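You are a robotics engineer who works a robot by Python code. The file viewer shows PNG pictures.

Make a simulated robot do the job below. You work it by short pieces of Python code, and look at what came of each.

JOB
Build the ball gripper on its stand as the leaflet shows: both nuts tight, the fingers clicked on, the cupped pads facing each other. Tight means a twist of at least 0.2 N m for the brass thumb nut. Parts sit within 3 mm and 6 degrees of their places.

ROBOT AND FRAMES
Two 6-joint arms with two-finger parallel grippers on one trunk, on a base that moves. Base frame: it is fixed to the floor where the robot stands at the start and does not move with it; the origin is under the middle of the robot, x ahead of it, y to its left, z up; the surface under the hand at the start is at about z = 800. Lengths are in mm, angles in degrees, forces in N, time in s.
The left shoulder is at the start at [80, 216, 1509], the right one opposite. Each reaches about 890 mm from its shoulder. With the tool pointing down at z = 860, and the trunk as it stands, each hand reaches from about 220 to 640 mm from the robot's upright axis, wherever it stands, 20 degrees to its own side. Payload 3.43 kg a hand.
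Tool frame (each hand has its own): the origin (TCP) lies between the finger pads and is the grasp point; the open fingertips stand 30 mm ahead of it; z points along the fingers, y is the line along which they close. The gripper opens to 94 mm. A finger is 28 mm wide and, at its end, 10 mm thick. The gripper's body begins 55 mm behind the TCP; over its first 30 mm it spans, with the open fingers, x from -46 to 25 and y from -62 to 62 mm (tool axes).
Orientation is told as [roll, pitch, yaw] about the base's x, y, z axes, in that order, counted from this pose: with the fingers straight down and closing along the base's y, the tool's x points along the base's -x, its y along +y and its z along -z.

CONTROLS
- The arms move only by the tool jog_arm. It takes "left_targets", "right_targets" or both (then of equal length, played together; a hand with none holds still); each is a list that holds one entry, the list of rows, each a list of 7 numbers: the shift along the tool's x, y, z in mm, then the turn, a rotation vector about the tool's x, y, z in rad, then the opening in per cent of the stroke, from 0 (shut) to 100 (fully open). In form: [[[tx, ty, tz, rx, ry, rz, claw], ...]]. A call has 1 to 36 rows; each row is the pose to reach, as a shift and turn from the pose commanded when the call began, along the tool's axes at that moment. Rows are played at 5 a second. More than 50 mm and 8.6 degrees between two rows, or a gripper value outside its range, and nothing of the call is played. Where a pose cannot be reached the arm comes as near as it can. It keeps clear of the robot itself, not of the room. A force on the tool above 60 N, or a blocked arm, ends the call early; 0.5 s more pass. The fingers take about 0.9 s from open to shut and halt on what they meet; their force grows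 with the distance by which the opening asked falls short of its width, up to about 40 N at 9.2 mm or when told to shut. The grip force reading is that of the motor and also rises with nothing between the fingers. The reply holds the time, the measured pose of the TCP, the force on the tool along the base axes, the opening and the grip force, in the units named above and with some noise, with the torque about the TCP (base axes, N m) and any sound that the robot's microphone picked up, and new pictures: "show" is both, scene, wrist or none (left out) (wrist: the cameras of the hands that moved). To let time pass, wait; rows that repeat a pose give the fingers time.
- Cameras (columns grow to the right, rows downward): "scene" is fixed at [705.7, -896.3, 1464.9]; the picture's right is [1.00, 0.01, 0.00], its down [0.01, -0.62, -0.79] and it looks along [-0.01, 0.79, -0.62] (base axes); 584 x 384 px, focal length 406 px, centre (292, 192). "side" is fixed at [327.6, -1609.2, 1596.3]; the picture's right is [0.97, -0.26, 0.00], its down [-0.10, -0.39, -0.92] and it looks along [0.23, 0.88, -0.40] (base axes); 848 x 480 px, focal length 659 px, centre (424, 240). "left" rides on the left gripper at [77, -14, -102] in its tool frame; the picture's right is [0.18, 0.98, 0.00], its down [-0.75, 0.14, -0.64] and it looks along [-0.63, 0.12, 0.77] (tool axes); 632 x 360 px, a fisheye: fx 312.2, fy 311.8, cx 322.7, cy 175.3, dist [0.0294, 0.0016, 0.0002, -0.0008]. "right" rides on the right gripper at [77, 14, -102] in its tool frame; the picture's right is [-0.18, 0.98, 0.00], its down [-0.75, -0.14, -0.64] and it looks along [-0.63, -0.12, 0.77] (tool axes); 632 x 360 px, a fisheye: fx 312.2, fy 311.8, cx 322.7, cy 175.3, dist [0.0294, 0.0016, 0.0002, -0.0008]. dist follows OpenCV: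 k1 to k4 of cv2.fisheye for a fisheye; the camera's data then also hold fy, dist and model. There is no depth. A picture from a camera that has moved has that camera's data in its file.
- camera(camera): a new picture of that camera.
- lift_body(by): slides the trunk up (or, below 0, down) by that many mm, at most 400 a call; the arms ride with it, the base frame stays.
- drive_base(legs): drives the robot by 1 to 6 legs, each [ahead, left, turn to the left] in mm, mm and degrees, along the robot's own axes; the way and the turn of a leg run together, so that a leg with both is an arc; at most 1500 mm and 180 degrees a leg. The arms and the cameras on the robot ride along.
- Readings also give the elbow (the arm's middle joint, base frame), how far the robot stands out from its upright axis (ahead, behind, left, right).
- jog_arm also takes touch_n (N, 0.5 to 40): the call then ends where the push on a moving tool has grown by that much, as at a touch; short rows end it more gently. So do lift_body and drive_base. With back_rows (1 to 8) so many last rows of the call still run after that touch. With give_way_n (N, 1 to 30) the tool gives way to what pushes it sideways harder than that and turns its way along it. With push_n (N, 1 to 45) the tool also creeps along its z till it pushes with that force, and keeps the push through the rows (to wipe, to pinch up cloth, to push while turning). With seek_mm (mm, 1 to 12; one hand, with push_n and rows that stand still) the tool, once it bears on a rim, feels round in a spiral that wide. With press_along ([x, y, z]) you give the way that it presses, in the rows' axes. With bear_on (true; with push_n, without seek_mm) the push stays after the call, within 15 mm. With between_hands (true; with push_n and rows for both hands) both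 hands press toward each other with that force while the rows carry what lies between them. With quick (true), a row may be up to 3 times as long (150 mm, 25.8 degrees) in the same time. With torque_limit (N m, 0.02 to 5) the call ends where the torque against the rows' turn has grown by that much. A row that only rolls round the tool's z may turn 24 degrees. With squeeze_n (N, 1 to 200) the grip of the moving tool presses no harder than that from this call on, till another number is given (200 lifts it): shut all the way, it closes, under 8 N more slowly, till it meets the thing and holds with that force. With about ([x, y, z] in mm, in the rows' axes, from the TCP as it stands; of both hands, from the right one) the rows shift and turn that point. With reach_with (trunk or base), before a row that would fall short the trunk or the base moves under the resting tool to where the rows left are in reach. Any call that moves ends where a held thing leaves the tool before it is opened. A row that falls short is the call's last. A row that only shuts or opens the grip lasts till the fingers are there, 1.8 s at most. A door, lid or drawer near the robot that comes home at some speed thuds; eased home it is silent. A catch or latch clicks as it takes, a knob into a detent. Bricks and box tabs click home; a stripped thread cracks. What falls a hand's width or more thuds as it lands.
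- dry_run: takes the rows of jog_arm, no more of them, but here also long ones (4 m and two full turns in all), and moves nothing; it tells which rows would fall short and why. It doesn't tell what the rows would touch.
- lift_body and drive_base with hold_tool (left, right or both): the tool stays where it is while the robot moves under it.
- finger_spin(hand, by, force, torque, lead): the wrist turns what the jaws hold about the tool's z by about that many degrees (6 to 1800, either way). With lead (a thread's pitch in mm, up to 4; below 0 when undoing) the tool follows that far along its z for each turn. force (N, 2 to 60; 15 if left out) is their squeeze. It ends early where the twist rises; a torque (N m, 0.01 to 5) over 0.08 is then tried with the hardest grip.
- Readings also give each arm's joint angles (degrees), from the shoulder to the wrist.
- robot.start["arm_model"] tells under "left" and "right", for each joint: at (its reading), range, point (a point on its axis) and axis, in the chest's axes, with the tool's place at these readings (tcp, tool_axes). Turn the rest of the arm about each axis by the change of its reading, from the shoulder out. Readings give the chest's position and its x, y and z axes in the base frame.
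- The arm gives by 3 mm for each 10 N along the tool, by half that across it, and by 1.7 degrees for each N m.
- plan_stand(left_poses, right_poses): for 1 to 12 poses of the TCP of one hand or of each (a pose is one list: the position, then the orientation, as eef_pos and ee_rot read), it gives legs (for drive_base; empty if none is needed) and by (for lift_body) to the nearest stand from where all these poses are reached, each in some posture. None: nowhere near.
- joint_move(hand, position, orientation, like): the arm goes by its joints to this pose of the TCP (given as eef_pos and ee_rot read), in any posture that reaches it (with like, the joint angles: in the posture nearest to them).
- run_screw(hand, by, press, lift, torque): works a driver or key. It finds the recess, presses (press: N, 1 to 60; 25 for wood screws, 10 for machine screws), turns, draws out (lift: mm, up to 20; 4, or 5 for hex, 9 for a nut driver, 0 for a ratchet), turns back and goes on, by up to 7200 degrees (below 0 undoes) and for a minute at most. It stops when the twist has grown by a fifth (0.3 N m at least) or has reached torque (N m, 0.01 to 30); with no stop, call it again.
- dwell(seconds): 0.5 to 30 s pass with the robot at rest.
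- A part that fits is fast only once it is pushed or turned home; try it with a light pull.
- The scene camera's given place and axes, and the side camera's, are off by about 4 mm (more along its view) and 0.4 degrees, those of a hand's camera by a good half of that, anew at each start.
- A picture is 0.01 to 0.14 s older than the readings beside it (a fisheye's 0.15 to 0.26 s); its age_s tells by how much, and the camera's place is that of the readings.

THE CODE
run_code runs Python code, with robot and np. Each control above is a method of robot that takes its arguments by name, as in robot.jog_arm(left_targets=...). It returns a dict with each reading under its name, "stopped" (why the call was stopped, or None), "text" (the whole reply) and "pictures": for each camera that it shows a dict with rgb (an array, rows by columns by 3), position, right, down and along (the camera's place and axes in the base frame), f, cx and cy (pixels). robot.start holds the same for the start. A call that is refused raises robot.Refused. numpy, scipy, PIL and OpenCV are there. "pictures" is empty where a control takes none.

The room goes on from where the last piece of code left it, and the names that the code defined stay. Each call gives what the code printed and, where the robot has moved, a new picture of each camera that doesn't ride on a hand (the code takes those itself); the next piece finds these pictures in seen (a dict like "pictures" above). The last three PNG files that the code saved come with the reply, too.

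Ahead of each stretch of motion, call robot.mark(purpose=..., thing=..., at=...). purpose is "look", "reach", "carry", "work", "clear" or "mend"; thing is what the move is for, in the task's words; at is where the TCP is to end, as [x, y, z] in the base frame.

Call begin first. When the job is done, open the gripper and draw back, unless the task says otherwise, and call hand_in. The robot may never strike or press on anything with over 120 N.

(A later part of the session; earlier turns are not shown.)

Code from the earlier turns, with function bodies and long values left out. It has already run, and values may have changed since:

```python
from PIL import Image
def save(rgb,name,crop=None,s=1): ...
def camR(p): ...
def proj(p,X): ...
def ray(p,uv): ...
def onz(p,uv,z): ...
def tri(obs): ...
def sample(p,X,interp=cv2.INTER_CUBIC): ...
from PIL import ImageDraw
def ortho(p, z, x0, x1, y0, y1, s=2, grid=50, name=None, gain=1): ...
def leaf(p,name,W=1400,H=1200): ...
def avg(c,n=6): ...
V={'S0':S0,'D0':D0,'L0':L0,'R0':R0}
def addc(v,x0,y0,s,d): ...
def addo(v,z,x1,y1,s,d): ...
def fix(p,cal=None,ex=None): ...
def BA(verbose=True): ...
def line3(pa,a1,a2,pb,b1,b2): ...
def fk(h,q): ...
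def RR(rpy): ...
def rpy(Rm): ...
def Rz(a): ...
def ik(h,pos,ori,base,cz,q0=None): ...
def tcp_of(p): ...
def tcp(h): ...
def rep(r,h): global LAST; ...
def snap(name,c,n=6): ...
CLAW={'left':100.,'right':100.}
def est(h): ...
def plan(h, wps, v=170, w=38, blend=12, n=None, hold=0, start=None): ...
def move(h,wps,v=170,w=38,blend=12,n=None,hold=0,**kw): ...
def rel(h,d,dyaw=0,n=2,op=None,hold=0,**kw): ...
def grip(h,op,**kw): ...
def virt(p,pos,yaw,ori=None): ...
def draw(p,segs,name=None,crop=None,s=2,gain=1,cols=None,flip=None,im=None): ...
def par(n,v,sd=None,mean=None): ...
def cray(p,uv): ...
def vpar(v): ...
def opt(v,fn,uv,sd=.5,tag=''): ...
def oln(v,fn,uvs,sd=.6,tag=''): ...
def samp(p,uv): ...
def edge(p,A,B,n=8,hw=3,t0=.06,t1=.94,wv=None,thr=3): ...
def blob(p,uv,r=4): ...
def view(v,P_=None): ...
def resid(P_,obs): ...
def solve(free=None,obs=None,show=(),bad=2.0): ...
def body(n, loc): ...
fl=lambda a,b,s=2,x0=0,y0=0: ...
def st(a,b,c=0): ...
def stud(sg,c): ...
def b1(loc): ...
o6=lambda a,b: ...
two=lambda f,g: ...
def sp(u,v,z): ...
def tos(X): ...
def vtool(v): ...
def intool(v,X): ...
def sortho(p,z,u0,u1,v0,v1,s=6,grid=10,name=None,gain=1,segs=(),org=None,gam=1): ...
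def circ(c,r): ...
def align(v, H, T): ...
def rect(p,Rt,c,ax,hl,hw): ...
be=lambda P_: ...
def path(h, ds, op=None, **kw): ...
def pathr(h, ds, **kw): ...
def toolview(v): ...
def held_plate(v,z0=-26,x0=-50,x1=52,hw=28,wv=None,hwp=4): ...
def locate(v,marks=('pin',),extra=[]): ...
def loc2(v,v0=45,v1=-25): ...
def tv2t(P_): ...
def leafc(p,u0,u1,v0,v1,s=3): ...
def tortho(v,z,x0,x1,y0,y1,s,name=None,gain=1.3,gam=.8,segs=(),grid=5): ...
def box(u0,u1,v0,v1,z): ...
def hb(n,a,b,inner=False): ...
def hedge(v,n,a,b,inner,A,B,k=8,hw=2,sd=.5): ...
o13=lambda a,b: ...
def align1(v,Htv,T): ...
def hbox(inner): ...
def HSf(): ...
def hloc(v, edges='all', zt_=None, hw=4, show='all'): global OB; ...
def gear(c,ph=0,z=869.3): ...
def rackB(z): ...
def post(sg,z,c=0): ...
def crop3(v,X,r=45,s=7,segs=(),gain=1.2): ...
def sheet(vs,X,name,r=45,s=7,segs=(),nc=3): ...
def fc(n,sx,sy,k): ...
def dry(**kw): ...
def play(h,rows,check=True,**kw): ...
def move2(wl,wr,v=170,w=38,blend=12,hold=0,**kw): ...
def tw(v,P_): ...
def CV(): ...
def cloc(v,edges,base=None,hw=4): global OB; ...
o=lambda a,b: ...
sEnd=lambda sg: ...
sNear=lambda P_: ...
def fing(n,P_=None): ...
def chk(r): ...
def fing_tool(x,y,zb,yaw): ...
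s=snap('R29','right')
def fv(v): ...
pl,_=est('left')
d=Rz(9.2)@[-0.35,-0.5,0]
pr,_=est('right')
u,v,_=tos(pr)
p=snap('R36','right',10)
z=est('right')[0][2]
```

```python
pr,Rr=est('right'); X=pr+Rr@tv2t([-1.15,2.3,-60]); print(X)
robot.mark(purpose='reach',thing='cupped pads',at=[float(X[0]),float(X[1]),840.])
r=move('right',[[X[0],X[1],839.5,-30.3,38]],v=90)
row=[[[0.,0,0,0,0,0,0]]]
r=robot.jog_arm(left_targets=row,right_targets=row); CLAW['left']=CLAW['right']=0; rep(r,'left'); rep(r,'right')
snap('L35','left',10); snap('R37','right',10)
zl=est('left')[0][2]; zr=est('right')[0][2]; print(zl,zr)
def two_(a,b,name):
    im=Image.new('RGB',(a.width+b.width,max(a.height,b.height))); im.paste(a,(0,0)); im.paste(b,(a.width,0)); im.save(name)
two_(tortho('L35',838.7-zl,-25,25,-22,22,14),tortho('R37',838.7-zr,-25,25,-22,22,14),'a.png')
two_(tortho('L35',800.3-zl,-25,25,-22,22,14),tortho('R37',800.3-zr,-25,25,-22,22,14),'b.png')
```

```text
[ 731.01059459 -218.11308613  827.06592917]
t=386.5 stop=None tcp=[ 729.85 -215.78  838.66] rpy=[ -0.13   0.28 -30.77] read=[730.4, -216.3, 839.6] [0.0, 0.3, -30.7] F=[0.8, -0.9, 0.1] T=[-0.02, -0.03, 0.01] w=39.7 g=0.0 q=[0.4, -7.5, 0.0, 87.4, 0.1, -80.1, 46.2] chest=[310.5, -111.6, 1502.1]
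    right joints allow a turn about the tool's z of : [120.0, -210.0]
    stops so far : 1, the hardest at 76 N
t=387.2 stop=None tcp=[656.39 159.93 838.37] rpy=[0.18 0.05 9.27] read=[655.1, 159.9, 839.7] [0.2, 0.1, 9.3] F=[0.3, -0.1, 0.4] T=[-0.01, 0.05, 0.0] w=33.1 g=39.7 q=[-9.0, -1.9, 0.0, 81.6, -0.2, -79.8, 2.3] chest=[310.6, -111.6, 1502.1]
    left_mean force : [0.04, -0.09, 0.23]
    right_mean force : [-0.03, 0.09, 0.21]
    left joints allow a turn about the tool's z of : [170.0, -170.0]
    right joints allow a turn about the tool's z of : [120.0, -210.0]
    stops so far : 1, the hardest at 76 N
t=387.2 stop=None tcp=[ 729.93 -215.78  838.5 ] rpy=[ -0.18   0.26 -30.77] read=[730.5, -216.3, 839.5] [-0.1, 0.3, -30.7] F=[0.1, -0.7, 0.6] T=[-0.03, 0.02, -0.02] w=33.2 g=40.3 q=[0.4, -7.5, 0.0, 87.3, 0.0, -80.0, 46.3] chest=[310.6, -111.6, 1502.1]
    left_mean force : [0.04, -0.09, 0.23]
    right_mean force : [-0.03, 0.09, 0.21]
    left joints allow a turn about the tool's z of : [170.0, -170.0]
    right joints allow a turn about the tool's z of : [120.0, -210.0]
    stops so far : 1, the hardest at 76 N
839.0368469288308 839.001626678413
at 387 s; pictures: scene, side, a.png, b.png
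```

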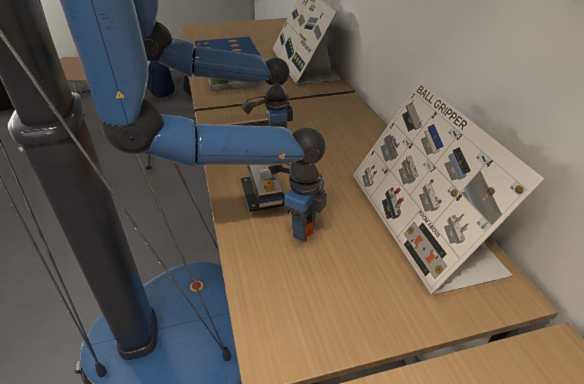

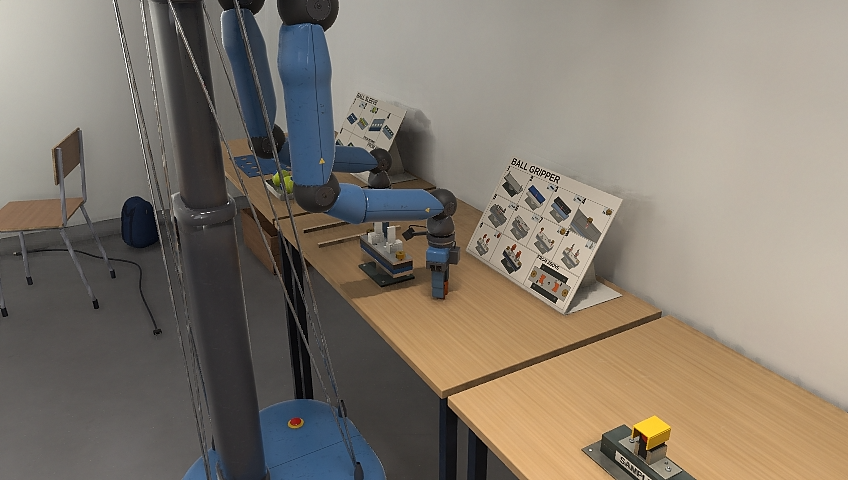

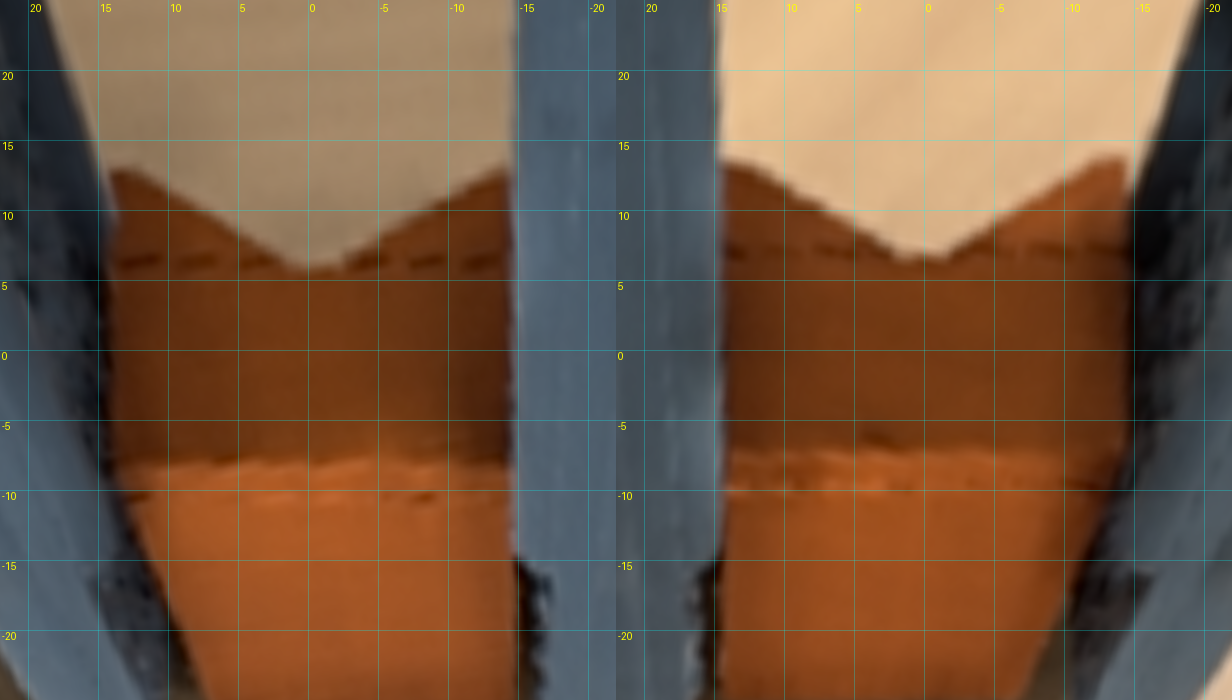

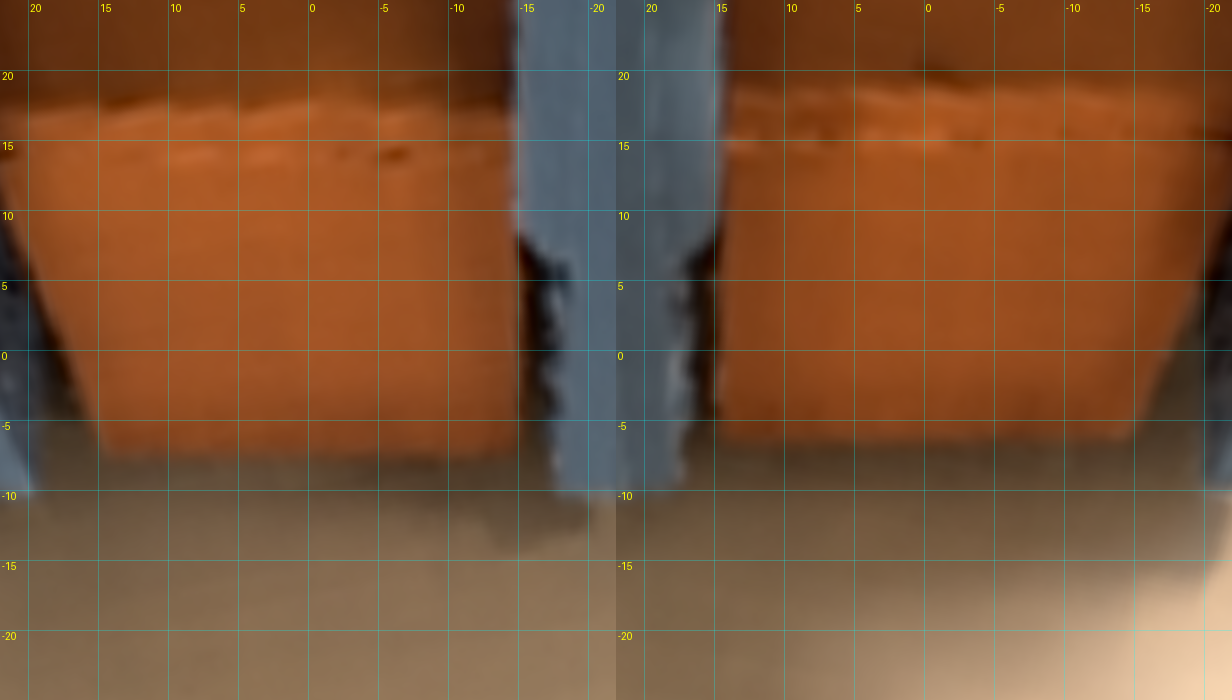

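```python
robot.mark(purpose='carry',thing='left cupped pad',at=[float(x) for x in sp(0,39.3,952)])
pl,_=est('left'); pr,_=est('right')
r=move2([[pl[0],pl[1],880,9.3,0],[*sp(50,135,985),-45,0],[*sp(4,50,1000),-72,0],[*sp(0,39.3,993),-74.63,0]],
        [[pr[0],pr[1],885,-30.7,0],[*sp(25,-175,990),105.37,0]],v=150,w=48,blend=10,hold=2)
p=snap('L36','left',10); draw(p,CV(),'a.png',None,2,1.2)
p=snap('R38','right',10); draw(p,CV(),'b.png',None,2,1.2)
s=snap('S41','scene'); d_=snap('D41','side')
two_(draw(s,[],None,(225,100,325,220),6,1.2),draw(d_,[],None,(345,170,445,290),6,1.2),'c.png')
```

```text
Traceback (most recent call last):
  File "code99", line 4, in <module>
    r=move2([[pl[0],pl[1],880,9.3,0],[*sp(50,135,985),-45,0],[*sp(4,50,1000),-72,0],[*sp(0,39.3,993),-74.63,0]],
  File "code64", line 15, in move2
    r=robot.jog_arm(left_targets=[a],right_targets=[b],**kw); CLAW['left']=a[-1][6]; CLAW['right']=b[-1][6]; rep(r,'left'); rep(r,'right'); chk(r); return r
Refused: row 5 steps farther than a row can; nothing moved
at 387 s; pictures: scene, side
```

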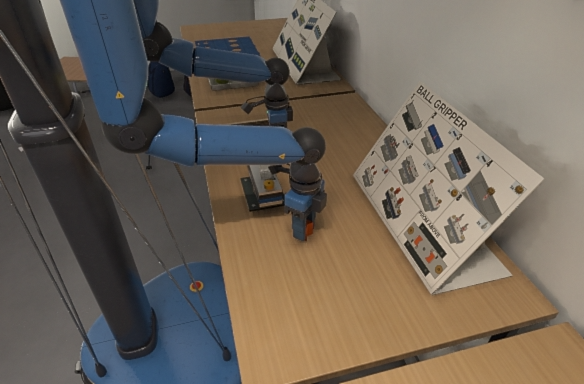

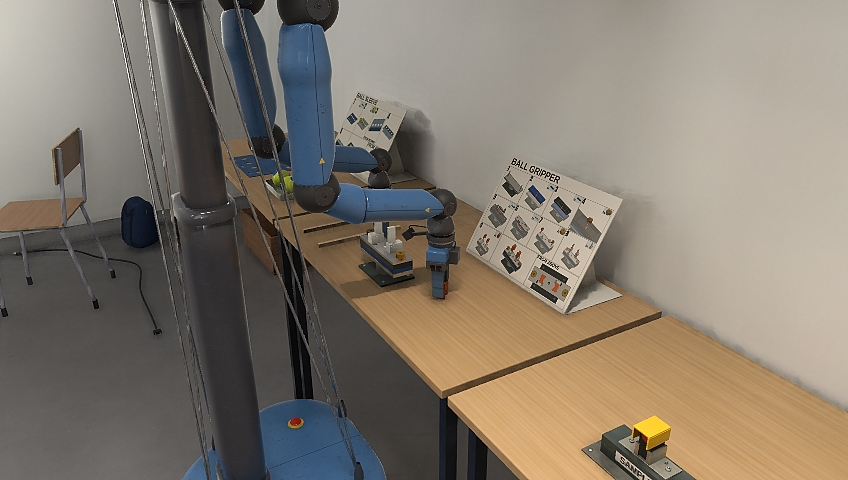

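```python
robot.mark(purpose='carry',thing='left cupped pad',at=[float(x) for x in sp(0,39.3,952)])
pl,_=est('left'); pr,_=est('right')
r=move2([[pl[0],pl[1],880,9.3,0],[*sp(50,135,985),-45,0],[*sp(4,50,1000),-72,0],[*sp(0,39.3,993),-74.63,0]],
        [[pr[0],pr[1],885,-28,0],[*sp(25,-175,990),105.37,0]],v=160,w=40,blend=10,hold=2)
p=snap('L36','left',10); draw(p,CV(),'a.png',None,2,1.2)
p=snap('R38','right',10); draw(p,CV(),'b.png',None,2,1.2)
s=snap('S41','scene'); d_=snap('D41','side')
two_(draw(s,[],None,(225,100,325,220),6,1.2),draw(d_,[],None,(345,170,445,290),6,1.2),'c.png')
```

```text
t=391.9 stop=None tcp=[614.67 -17.01 994.28] rpy=[  0.15  -0.18 -74.53] read=[615.1, -18.0, 994.5] [0.0, -0.3, -74.5] F=[-0.6, 0.3, 0.5] T=[0.0, 0.03, 0.0] w=33.1 g=39.5 q=[-41.3, -5.3, 0.0, 113.2, 0.0, -107.7, -49.2] chest=[310.7, -111.6, 1502.1]
    left_mean force : [0.19, -0.22, 0.0]
    right_mean force : [-0.17, -0.03, -0.45]
    left joints allow a turn about the tool's z of : [120.0, -220.0]
    right joints allow a turn about the tool's z of : [260.0, -80.0]
    stops so far : 1, the hardest at 76 N
t=391.9 stop=None tcp=[ 695.81 -219.34  989.14] rpy=[ -0.22  -0.29 105.31] read=[697.5, -219.5, 989.1] [-0.3, -0.3, 105.6] F=[-0.7, 0.1, 0.7] T=[-0.01, -0.01, 0.0] w=33.2 g=39.5 q=[-0.9, -14.5, 0.0, 120.8, 0.3, -106.0, -88.5] chest=[310.7, -111.6, 1502.1]
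    left_mean force : [0.19, -0.22, 0.0]
    right_mean force : [-0.17, -0.03, -0.45]
    left joints allow a turn about the tool's z of : [120.0, -220.0]
    right joints allow a turn about the tool's z of : [260.0, -80.0]
    stops so far : 1, the hardest at 76 N
at 392 s; pictures: scene, side, a.png, b.png, c.png
```

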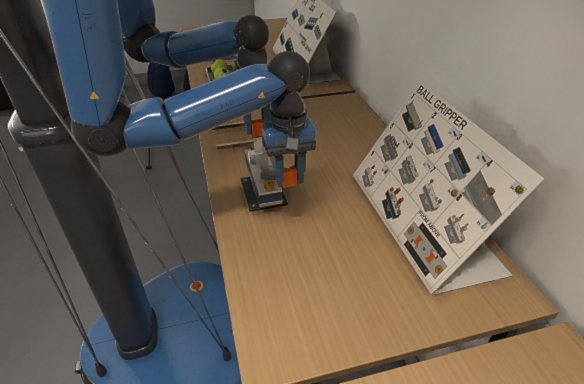

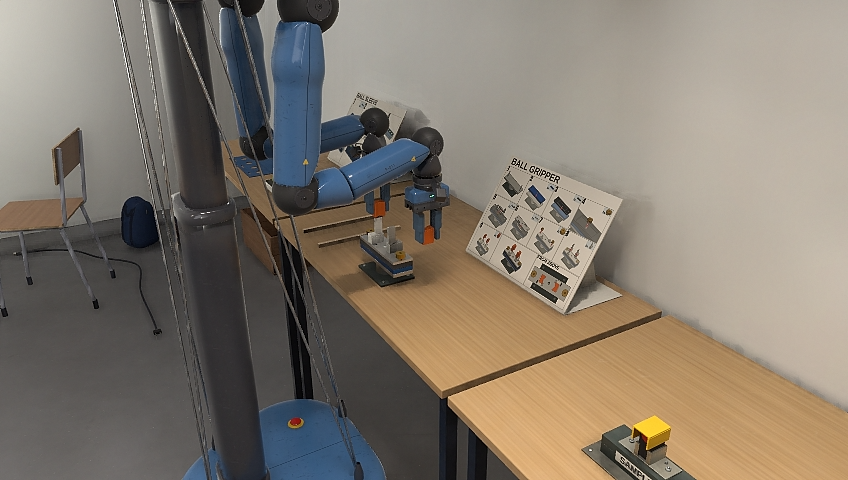

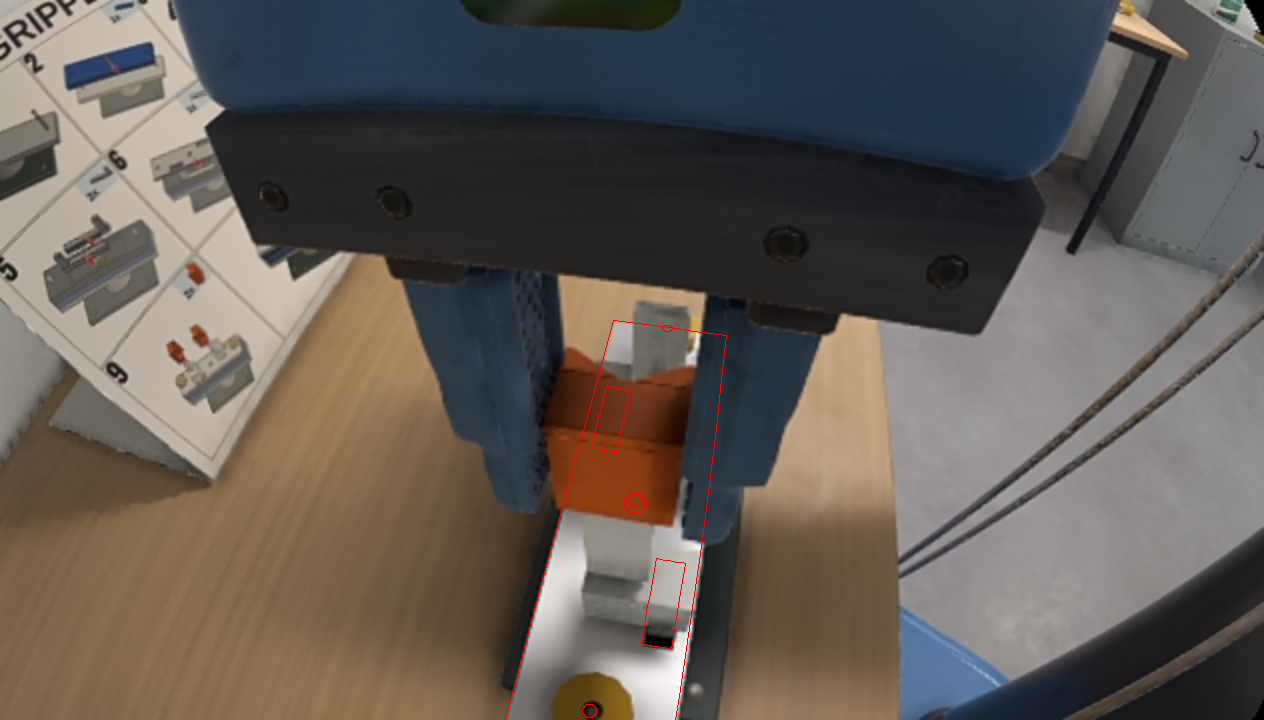

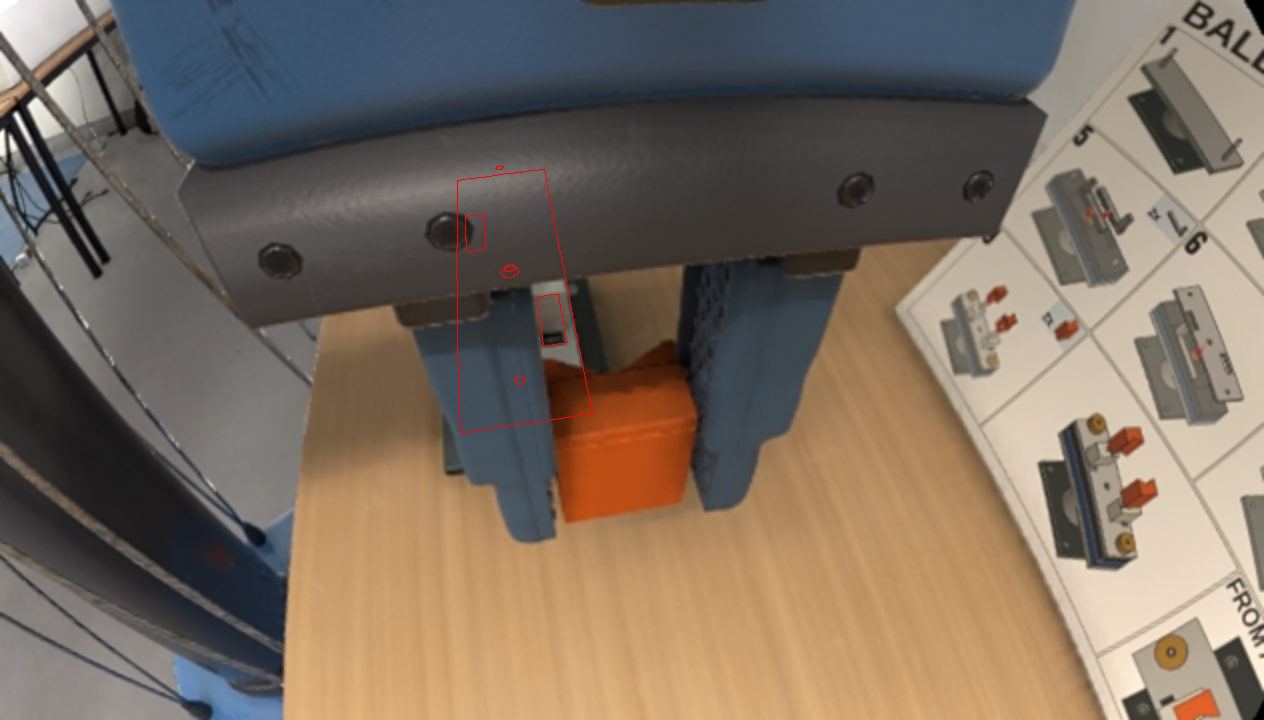

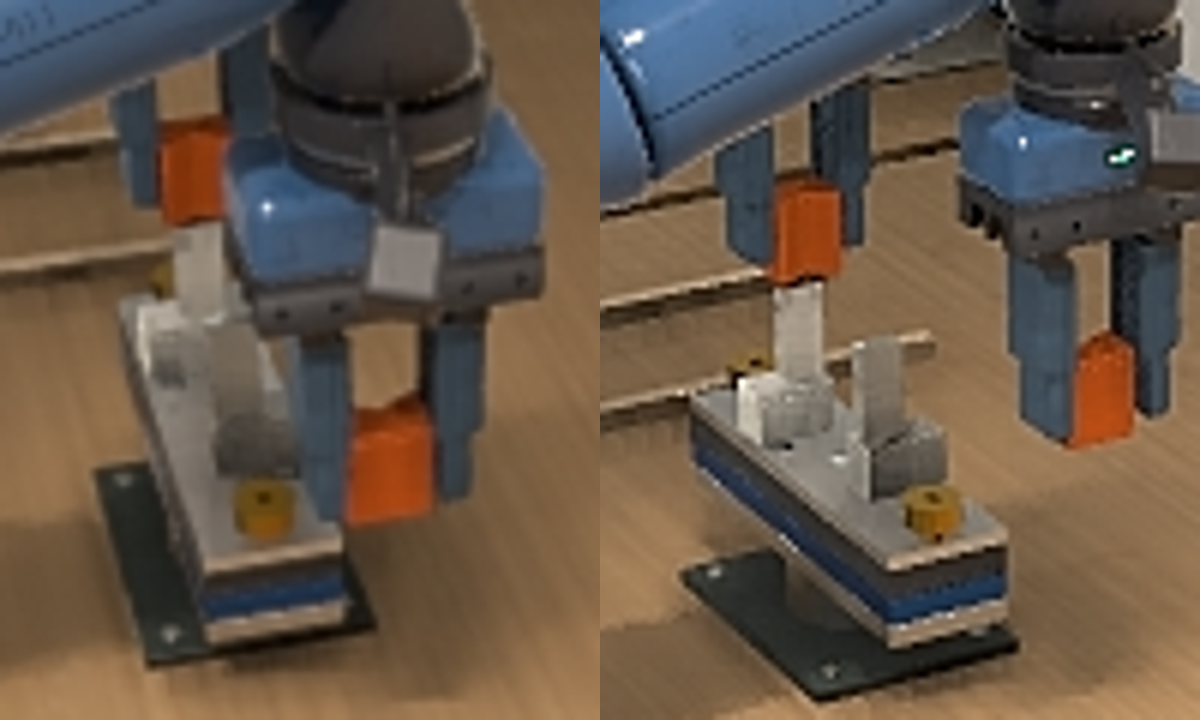

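```python
def FG(sg,vv=39.3):  # sg=+1: left finger
    v=sg*vv; a,b=(-26.5*sg,10.1*sg)
    return [box(a,b,v-10.3,v+10.3,878.7),box(a,b,v-10.3,v+10.3,902.2),box(-10,10,v-3,v+3,902.2),box(-10,10,v-3,v+3,946.5)]+[[sp(u,v+sg*3,902.2),sp(u,v+sg*3,946.5)] for u in(-10,10)]
cloc('L36',[((1,1),(1,-1),.1,.4),((-1,1),(-1,-1),.1,.25)])
q=fv('L36')
two_(draw(q,[],None,(255,225,375,360),5.5,1.1),draw(q,CV()+FG(1),None,(255,225,375,360),5.5,1.1),'a.png')
z=vtool('L36')[0][2]
two_(tortho('L36',902.2-z,-30,20,-32,18,13,gain=1.1,gam=1.3),tortho('L36',-38.7,-30,20,-25,25,13,gain=1.1,gam=1.1),'b.png')
sortho(q,876.3,-35,35,10,100,12,10,'c.png',1.1,CV())
```

```text
v_L36 [ 0.54 -0.35  0.57  0.01  0.02  0.02] +- [0.29 0.56 0.55 0.07 0.06 0.07]
tool [ -0.11  39.49 993.61] [  0.17  -0.17 -74.53]
at 392 s; pictures: a.png, b.png, c.png
```

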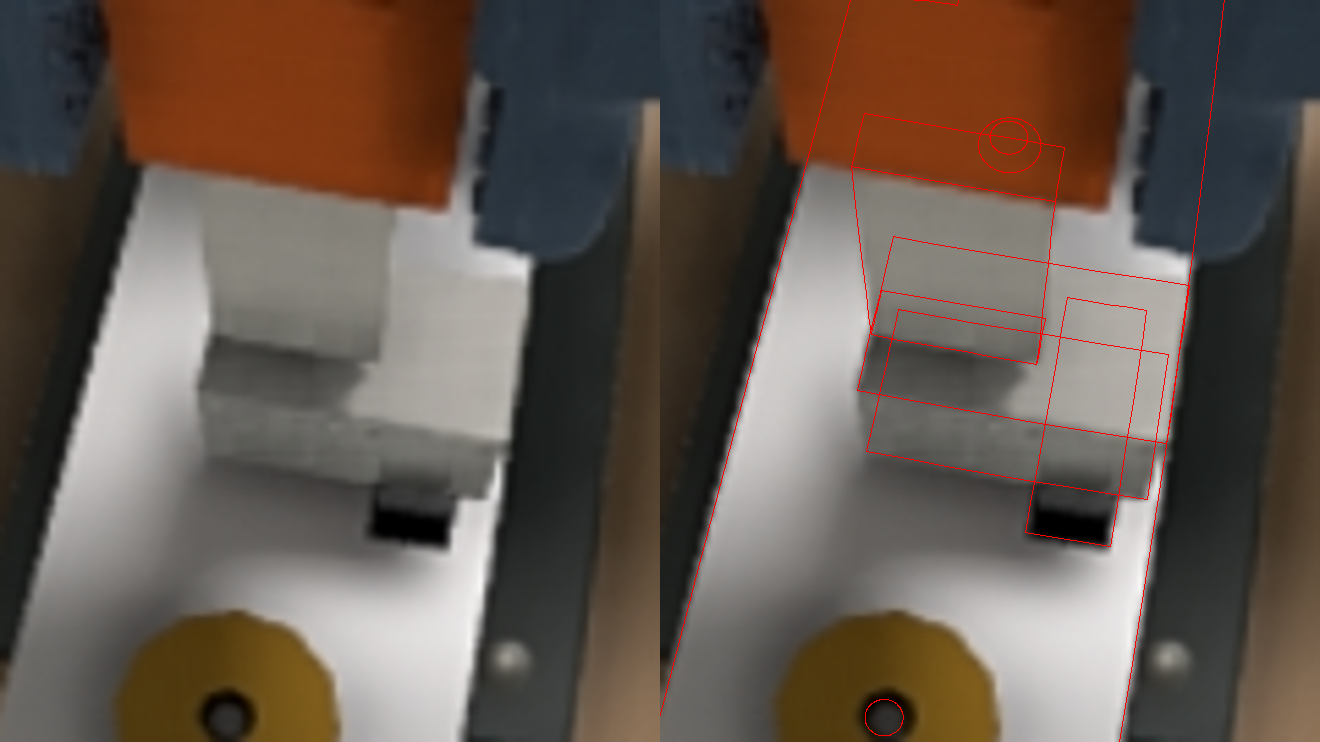

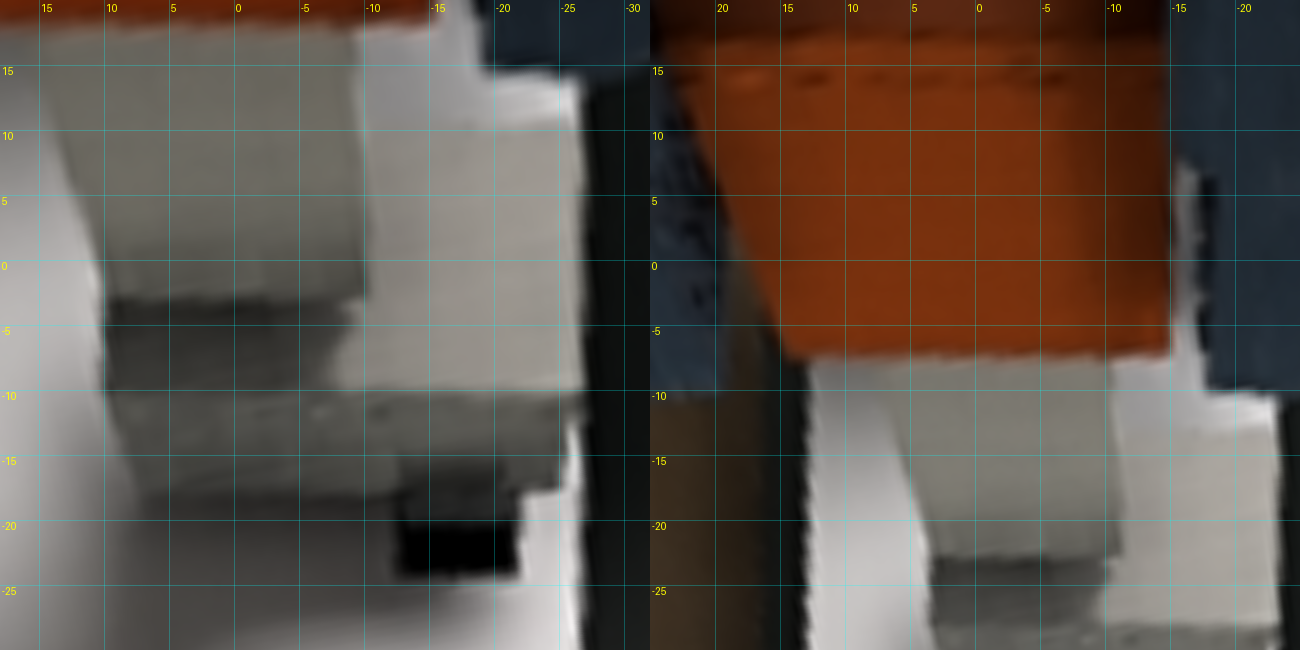

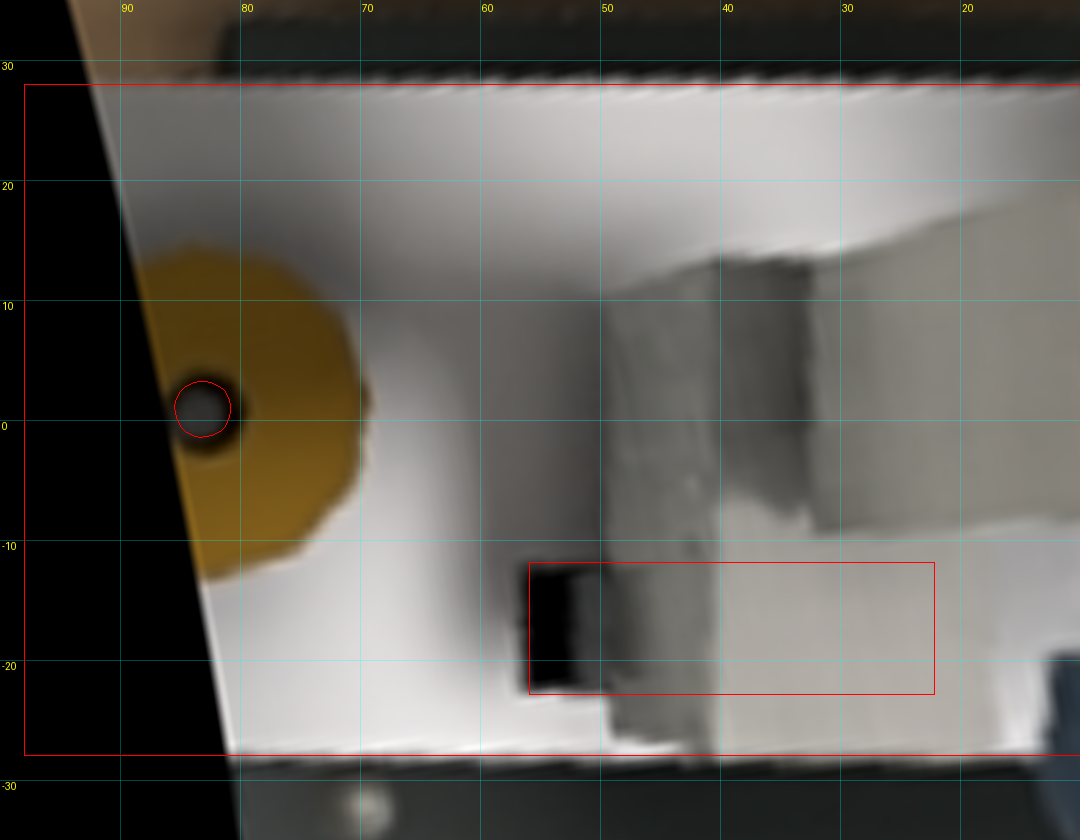

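```python
d=Rz(-74.6)@[0.3,0.25,0]
rows=[[d[0],d[1],z,0] for z in(-2.5,-5,-7.5,-10,-14,-19,-24,-29,-34,-38,-41,-43.5)]
r=path('left',rows,touch_n=6,check=False)
p=snap('L37','left'); s=snap('S42','scene'); d_=snap('D42','side')
draw(p,[],'a.png',(200,110,440,360),3.5,1.1)
two_(draw(s,[],None,(225,100,325,220),6,1.2),draw(d_,[],None,(345,170,445,290),6,1.2),'c.png')
```

```text
t=395.0 stop=stopped in row 12 (left hand): the force on the tool changed by as much as was asked; the commanded pose now lies on the row's line, as far along as the tool got tcp=[615.85 -15.78 953.98] rpy=[  0.06  -0.12 -74.4 ] read=[615.5, -16.5, 953.8] [0.0, -0.3, -74.5] F=[-0.7, 0.2, 1.3] T=[0.03, 0.03, 0.03] w=33.1 g=40.3 q=[-41.1, -6.2, 0.0, 106.9, 0.1, -100.5, -49.4] chest=[310.7, -111.5, 1502.0]
    left joints allow a turn about the tool's z of : [120.0, -220.0]
    stops so far : 1, the hardest at 76 N
    stopped in row 12 (left hand) : the force on the tool changed by as much as was asked; the commanded pose now lies on the row's line, as far along as the tool got
at 395 s; pictures: scene, side, a.png, c.png
```

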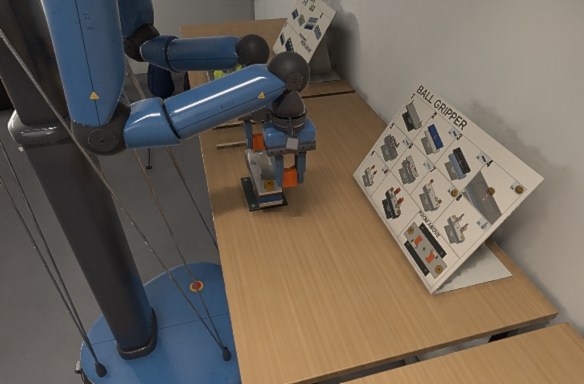

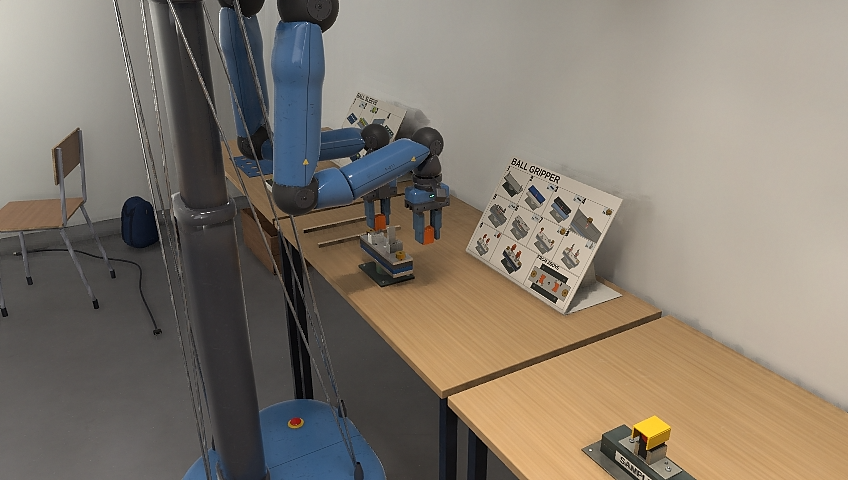

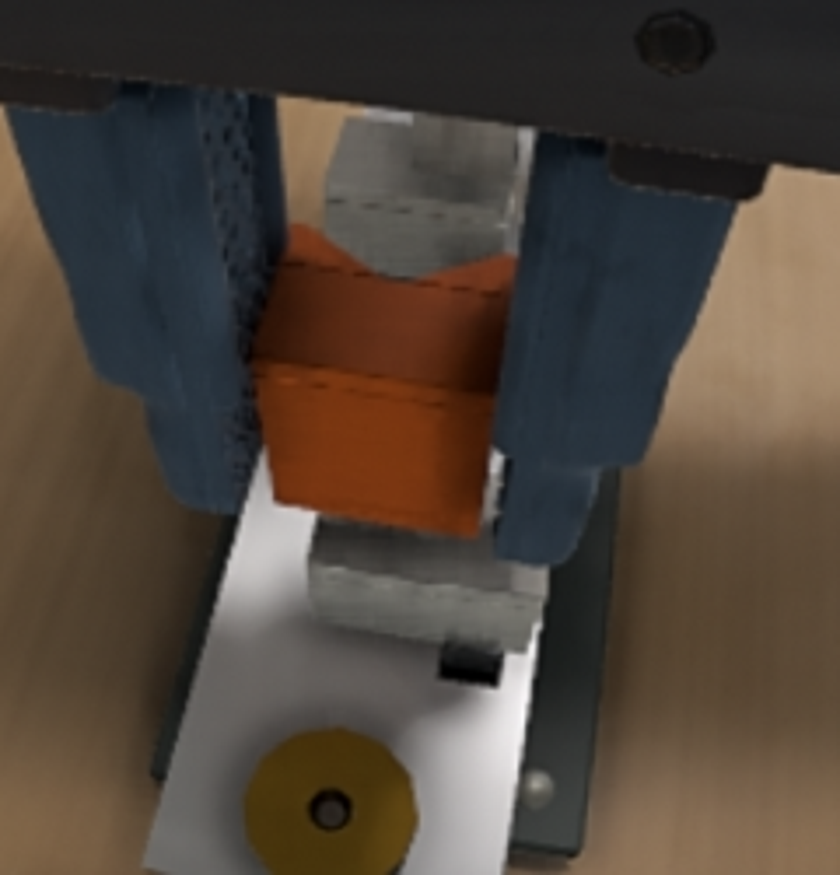

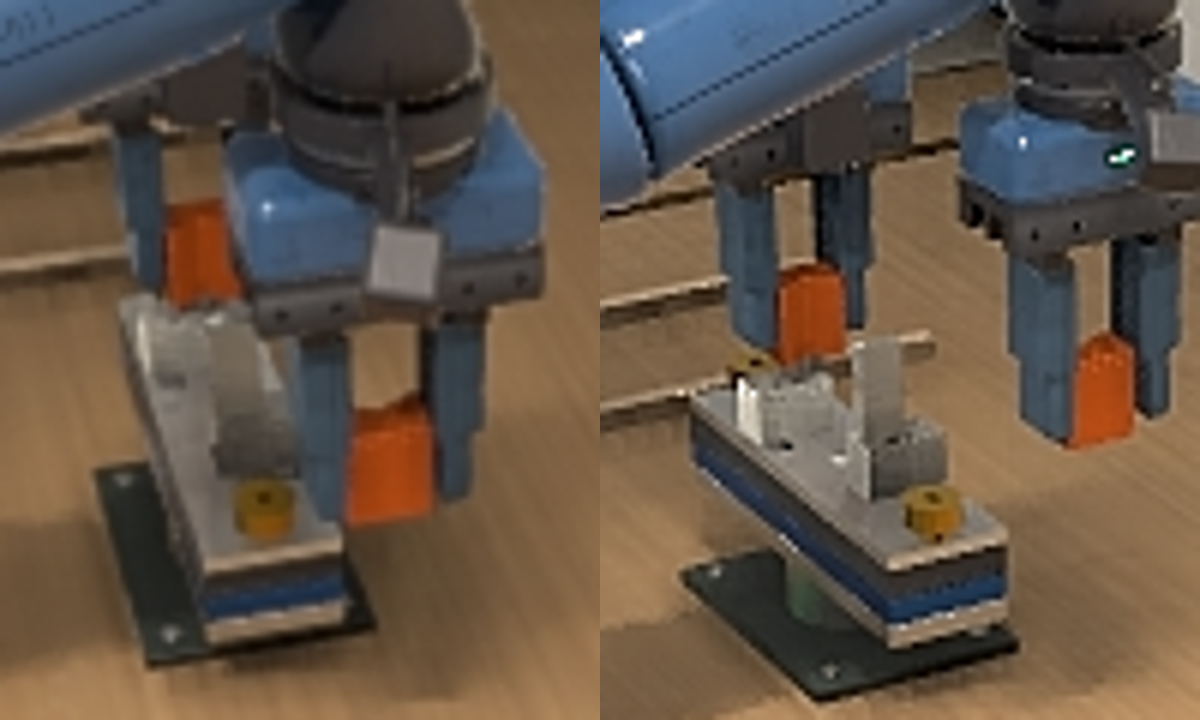

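```python
robot.mark(purpose='work',thing='left cupped pad (press home)',at=[float(x) for x in sp(0,39.3,953)])
r=path('left',[[0,0,0,0]]*4,push_n=15,check=False)
p=snap('L38','left')
two_(draw(V['L37'],[],None,(240,130,400,360),3.8,1.1),draw(p,[],None,(240,130,400,360),3.8,1.1),'a.png')
```

```text
t=396.0 stop=None tcp=[615.95 -15.14 954.5 ] rpy=[  0.13  -0.42 -74.54] read=[616.7, -17.2, 953.0] [0.1, -0.4, -74.5] F=[-1.1, 2.4, 16.0] T=[-0.08, 0.14, -0.02] w=33.1 g=39.4 q=[-40.8, -6.0, 0.0, 106.6, 0.3, -100.2, -49.6] chest=[309.4, -109.9, 1500.1]
    left_mean force : [-0.03, 2.01, 11.6]
    right_mean force : [0.04, -0.27, -0.11]
    left joints allow a turn about the tool's z of : [120.0, -220.0]
    stops so far : 1, the hardest at 76 N
at 396 s; pictures: scene, side, a.png
```

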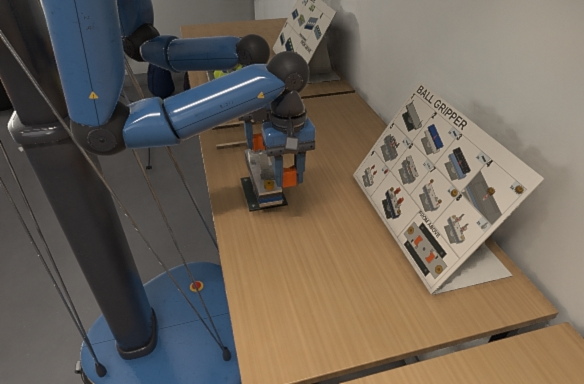

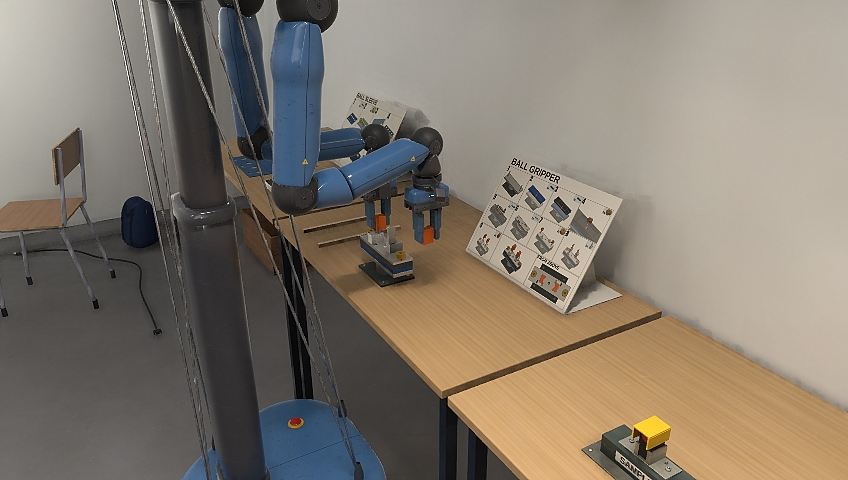

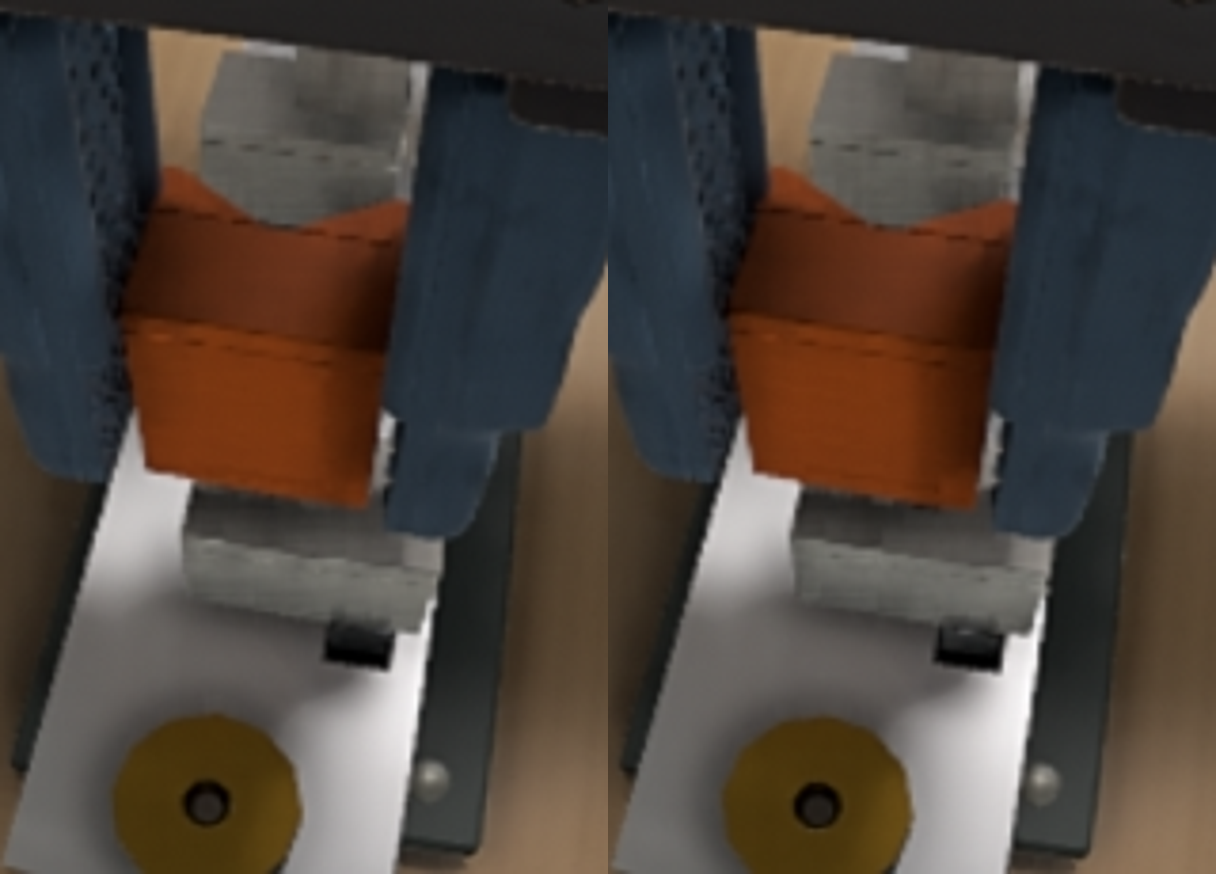

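```python
def vplane(p,A,ex,a0,a1,z0,z1,s=12,grid=5,gain=1.1):
    aa=a0+(np.arange(int((a1-a0)*s))+.5)/s; zz=z1-(np.arange(int((z1-z0)*s))+.5)/s
    Aa,Z=np.meshgrid(aa,zz); X=np.array(A)+Aa[...,None]*np.array(ex)+Z[...,None]*np.array([0,0,1.])
    im=Image.fromarray(np.clip(sample(p,X)*gain,0,255).astype(np.uint8)); d=ImageDraw.Draw(im,'RGBA')
    for z in np.arange(np.ceil(z0/grid)*grid,z1,grid): d.line([(0,(z1-z)*s),(im.width,(z1-z)*s)],fill=(0,255,255,70)); d.text((2,(z1-z)*s),f'{z:.0f}',fill=(255,255,0,255))
    for a in np.arange(np.ceil(a0/grid)*grid,a1,grid): d.line([((a-a0)*s,0),((a-a0)*s,im.height)],fill=(0,255,255,70)); d.text(((a-a0)*s+2,2),f'{a:.0f}',fill=(255,255,0,255))
    return im
Uv=sp(1,0,0)-sp(0,0,0); Vv=sp(0,1,0)-sp(0,0,0)
two_(vplane(fv('R32'),sp(0,-36.3,0),-Uv,-30,20,872,958,10),vplane(fv('R32'),sp(-10,0,0),-Vv,20,60,872,958,10),'a.png')
two_(vplane(toolview('L38'),[-7.4,0,0],[0,-1,0],-20,20,-45,8,14),vplane(toolview('R38'),[-6.5,0,0],[0,-1,0],-20,20,-45,8,14),'b.png')
draw(V['R38'],[],'c.png',(450,120,632,360),5,1.1)
```

```text
at 396 s; pictures: a.png, b.png, c.png
```

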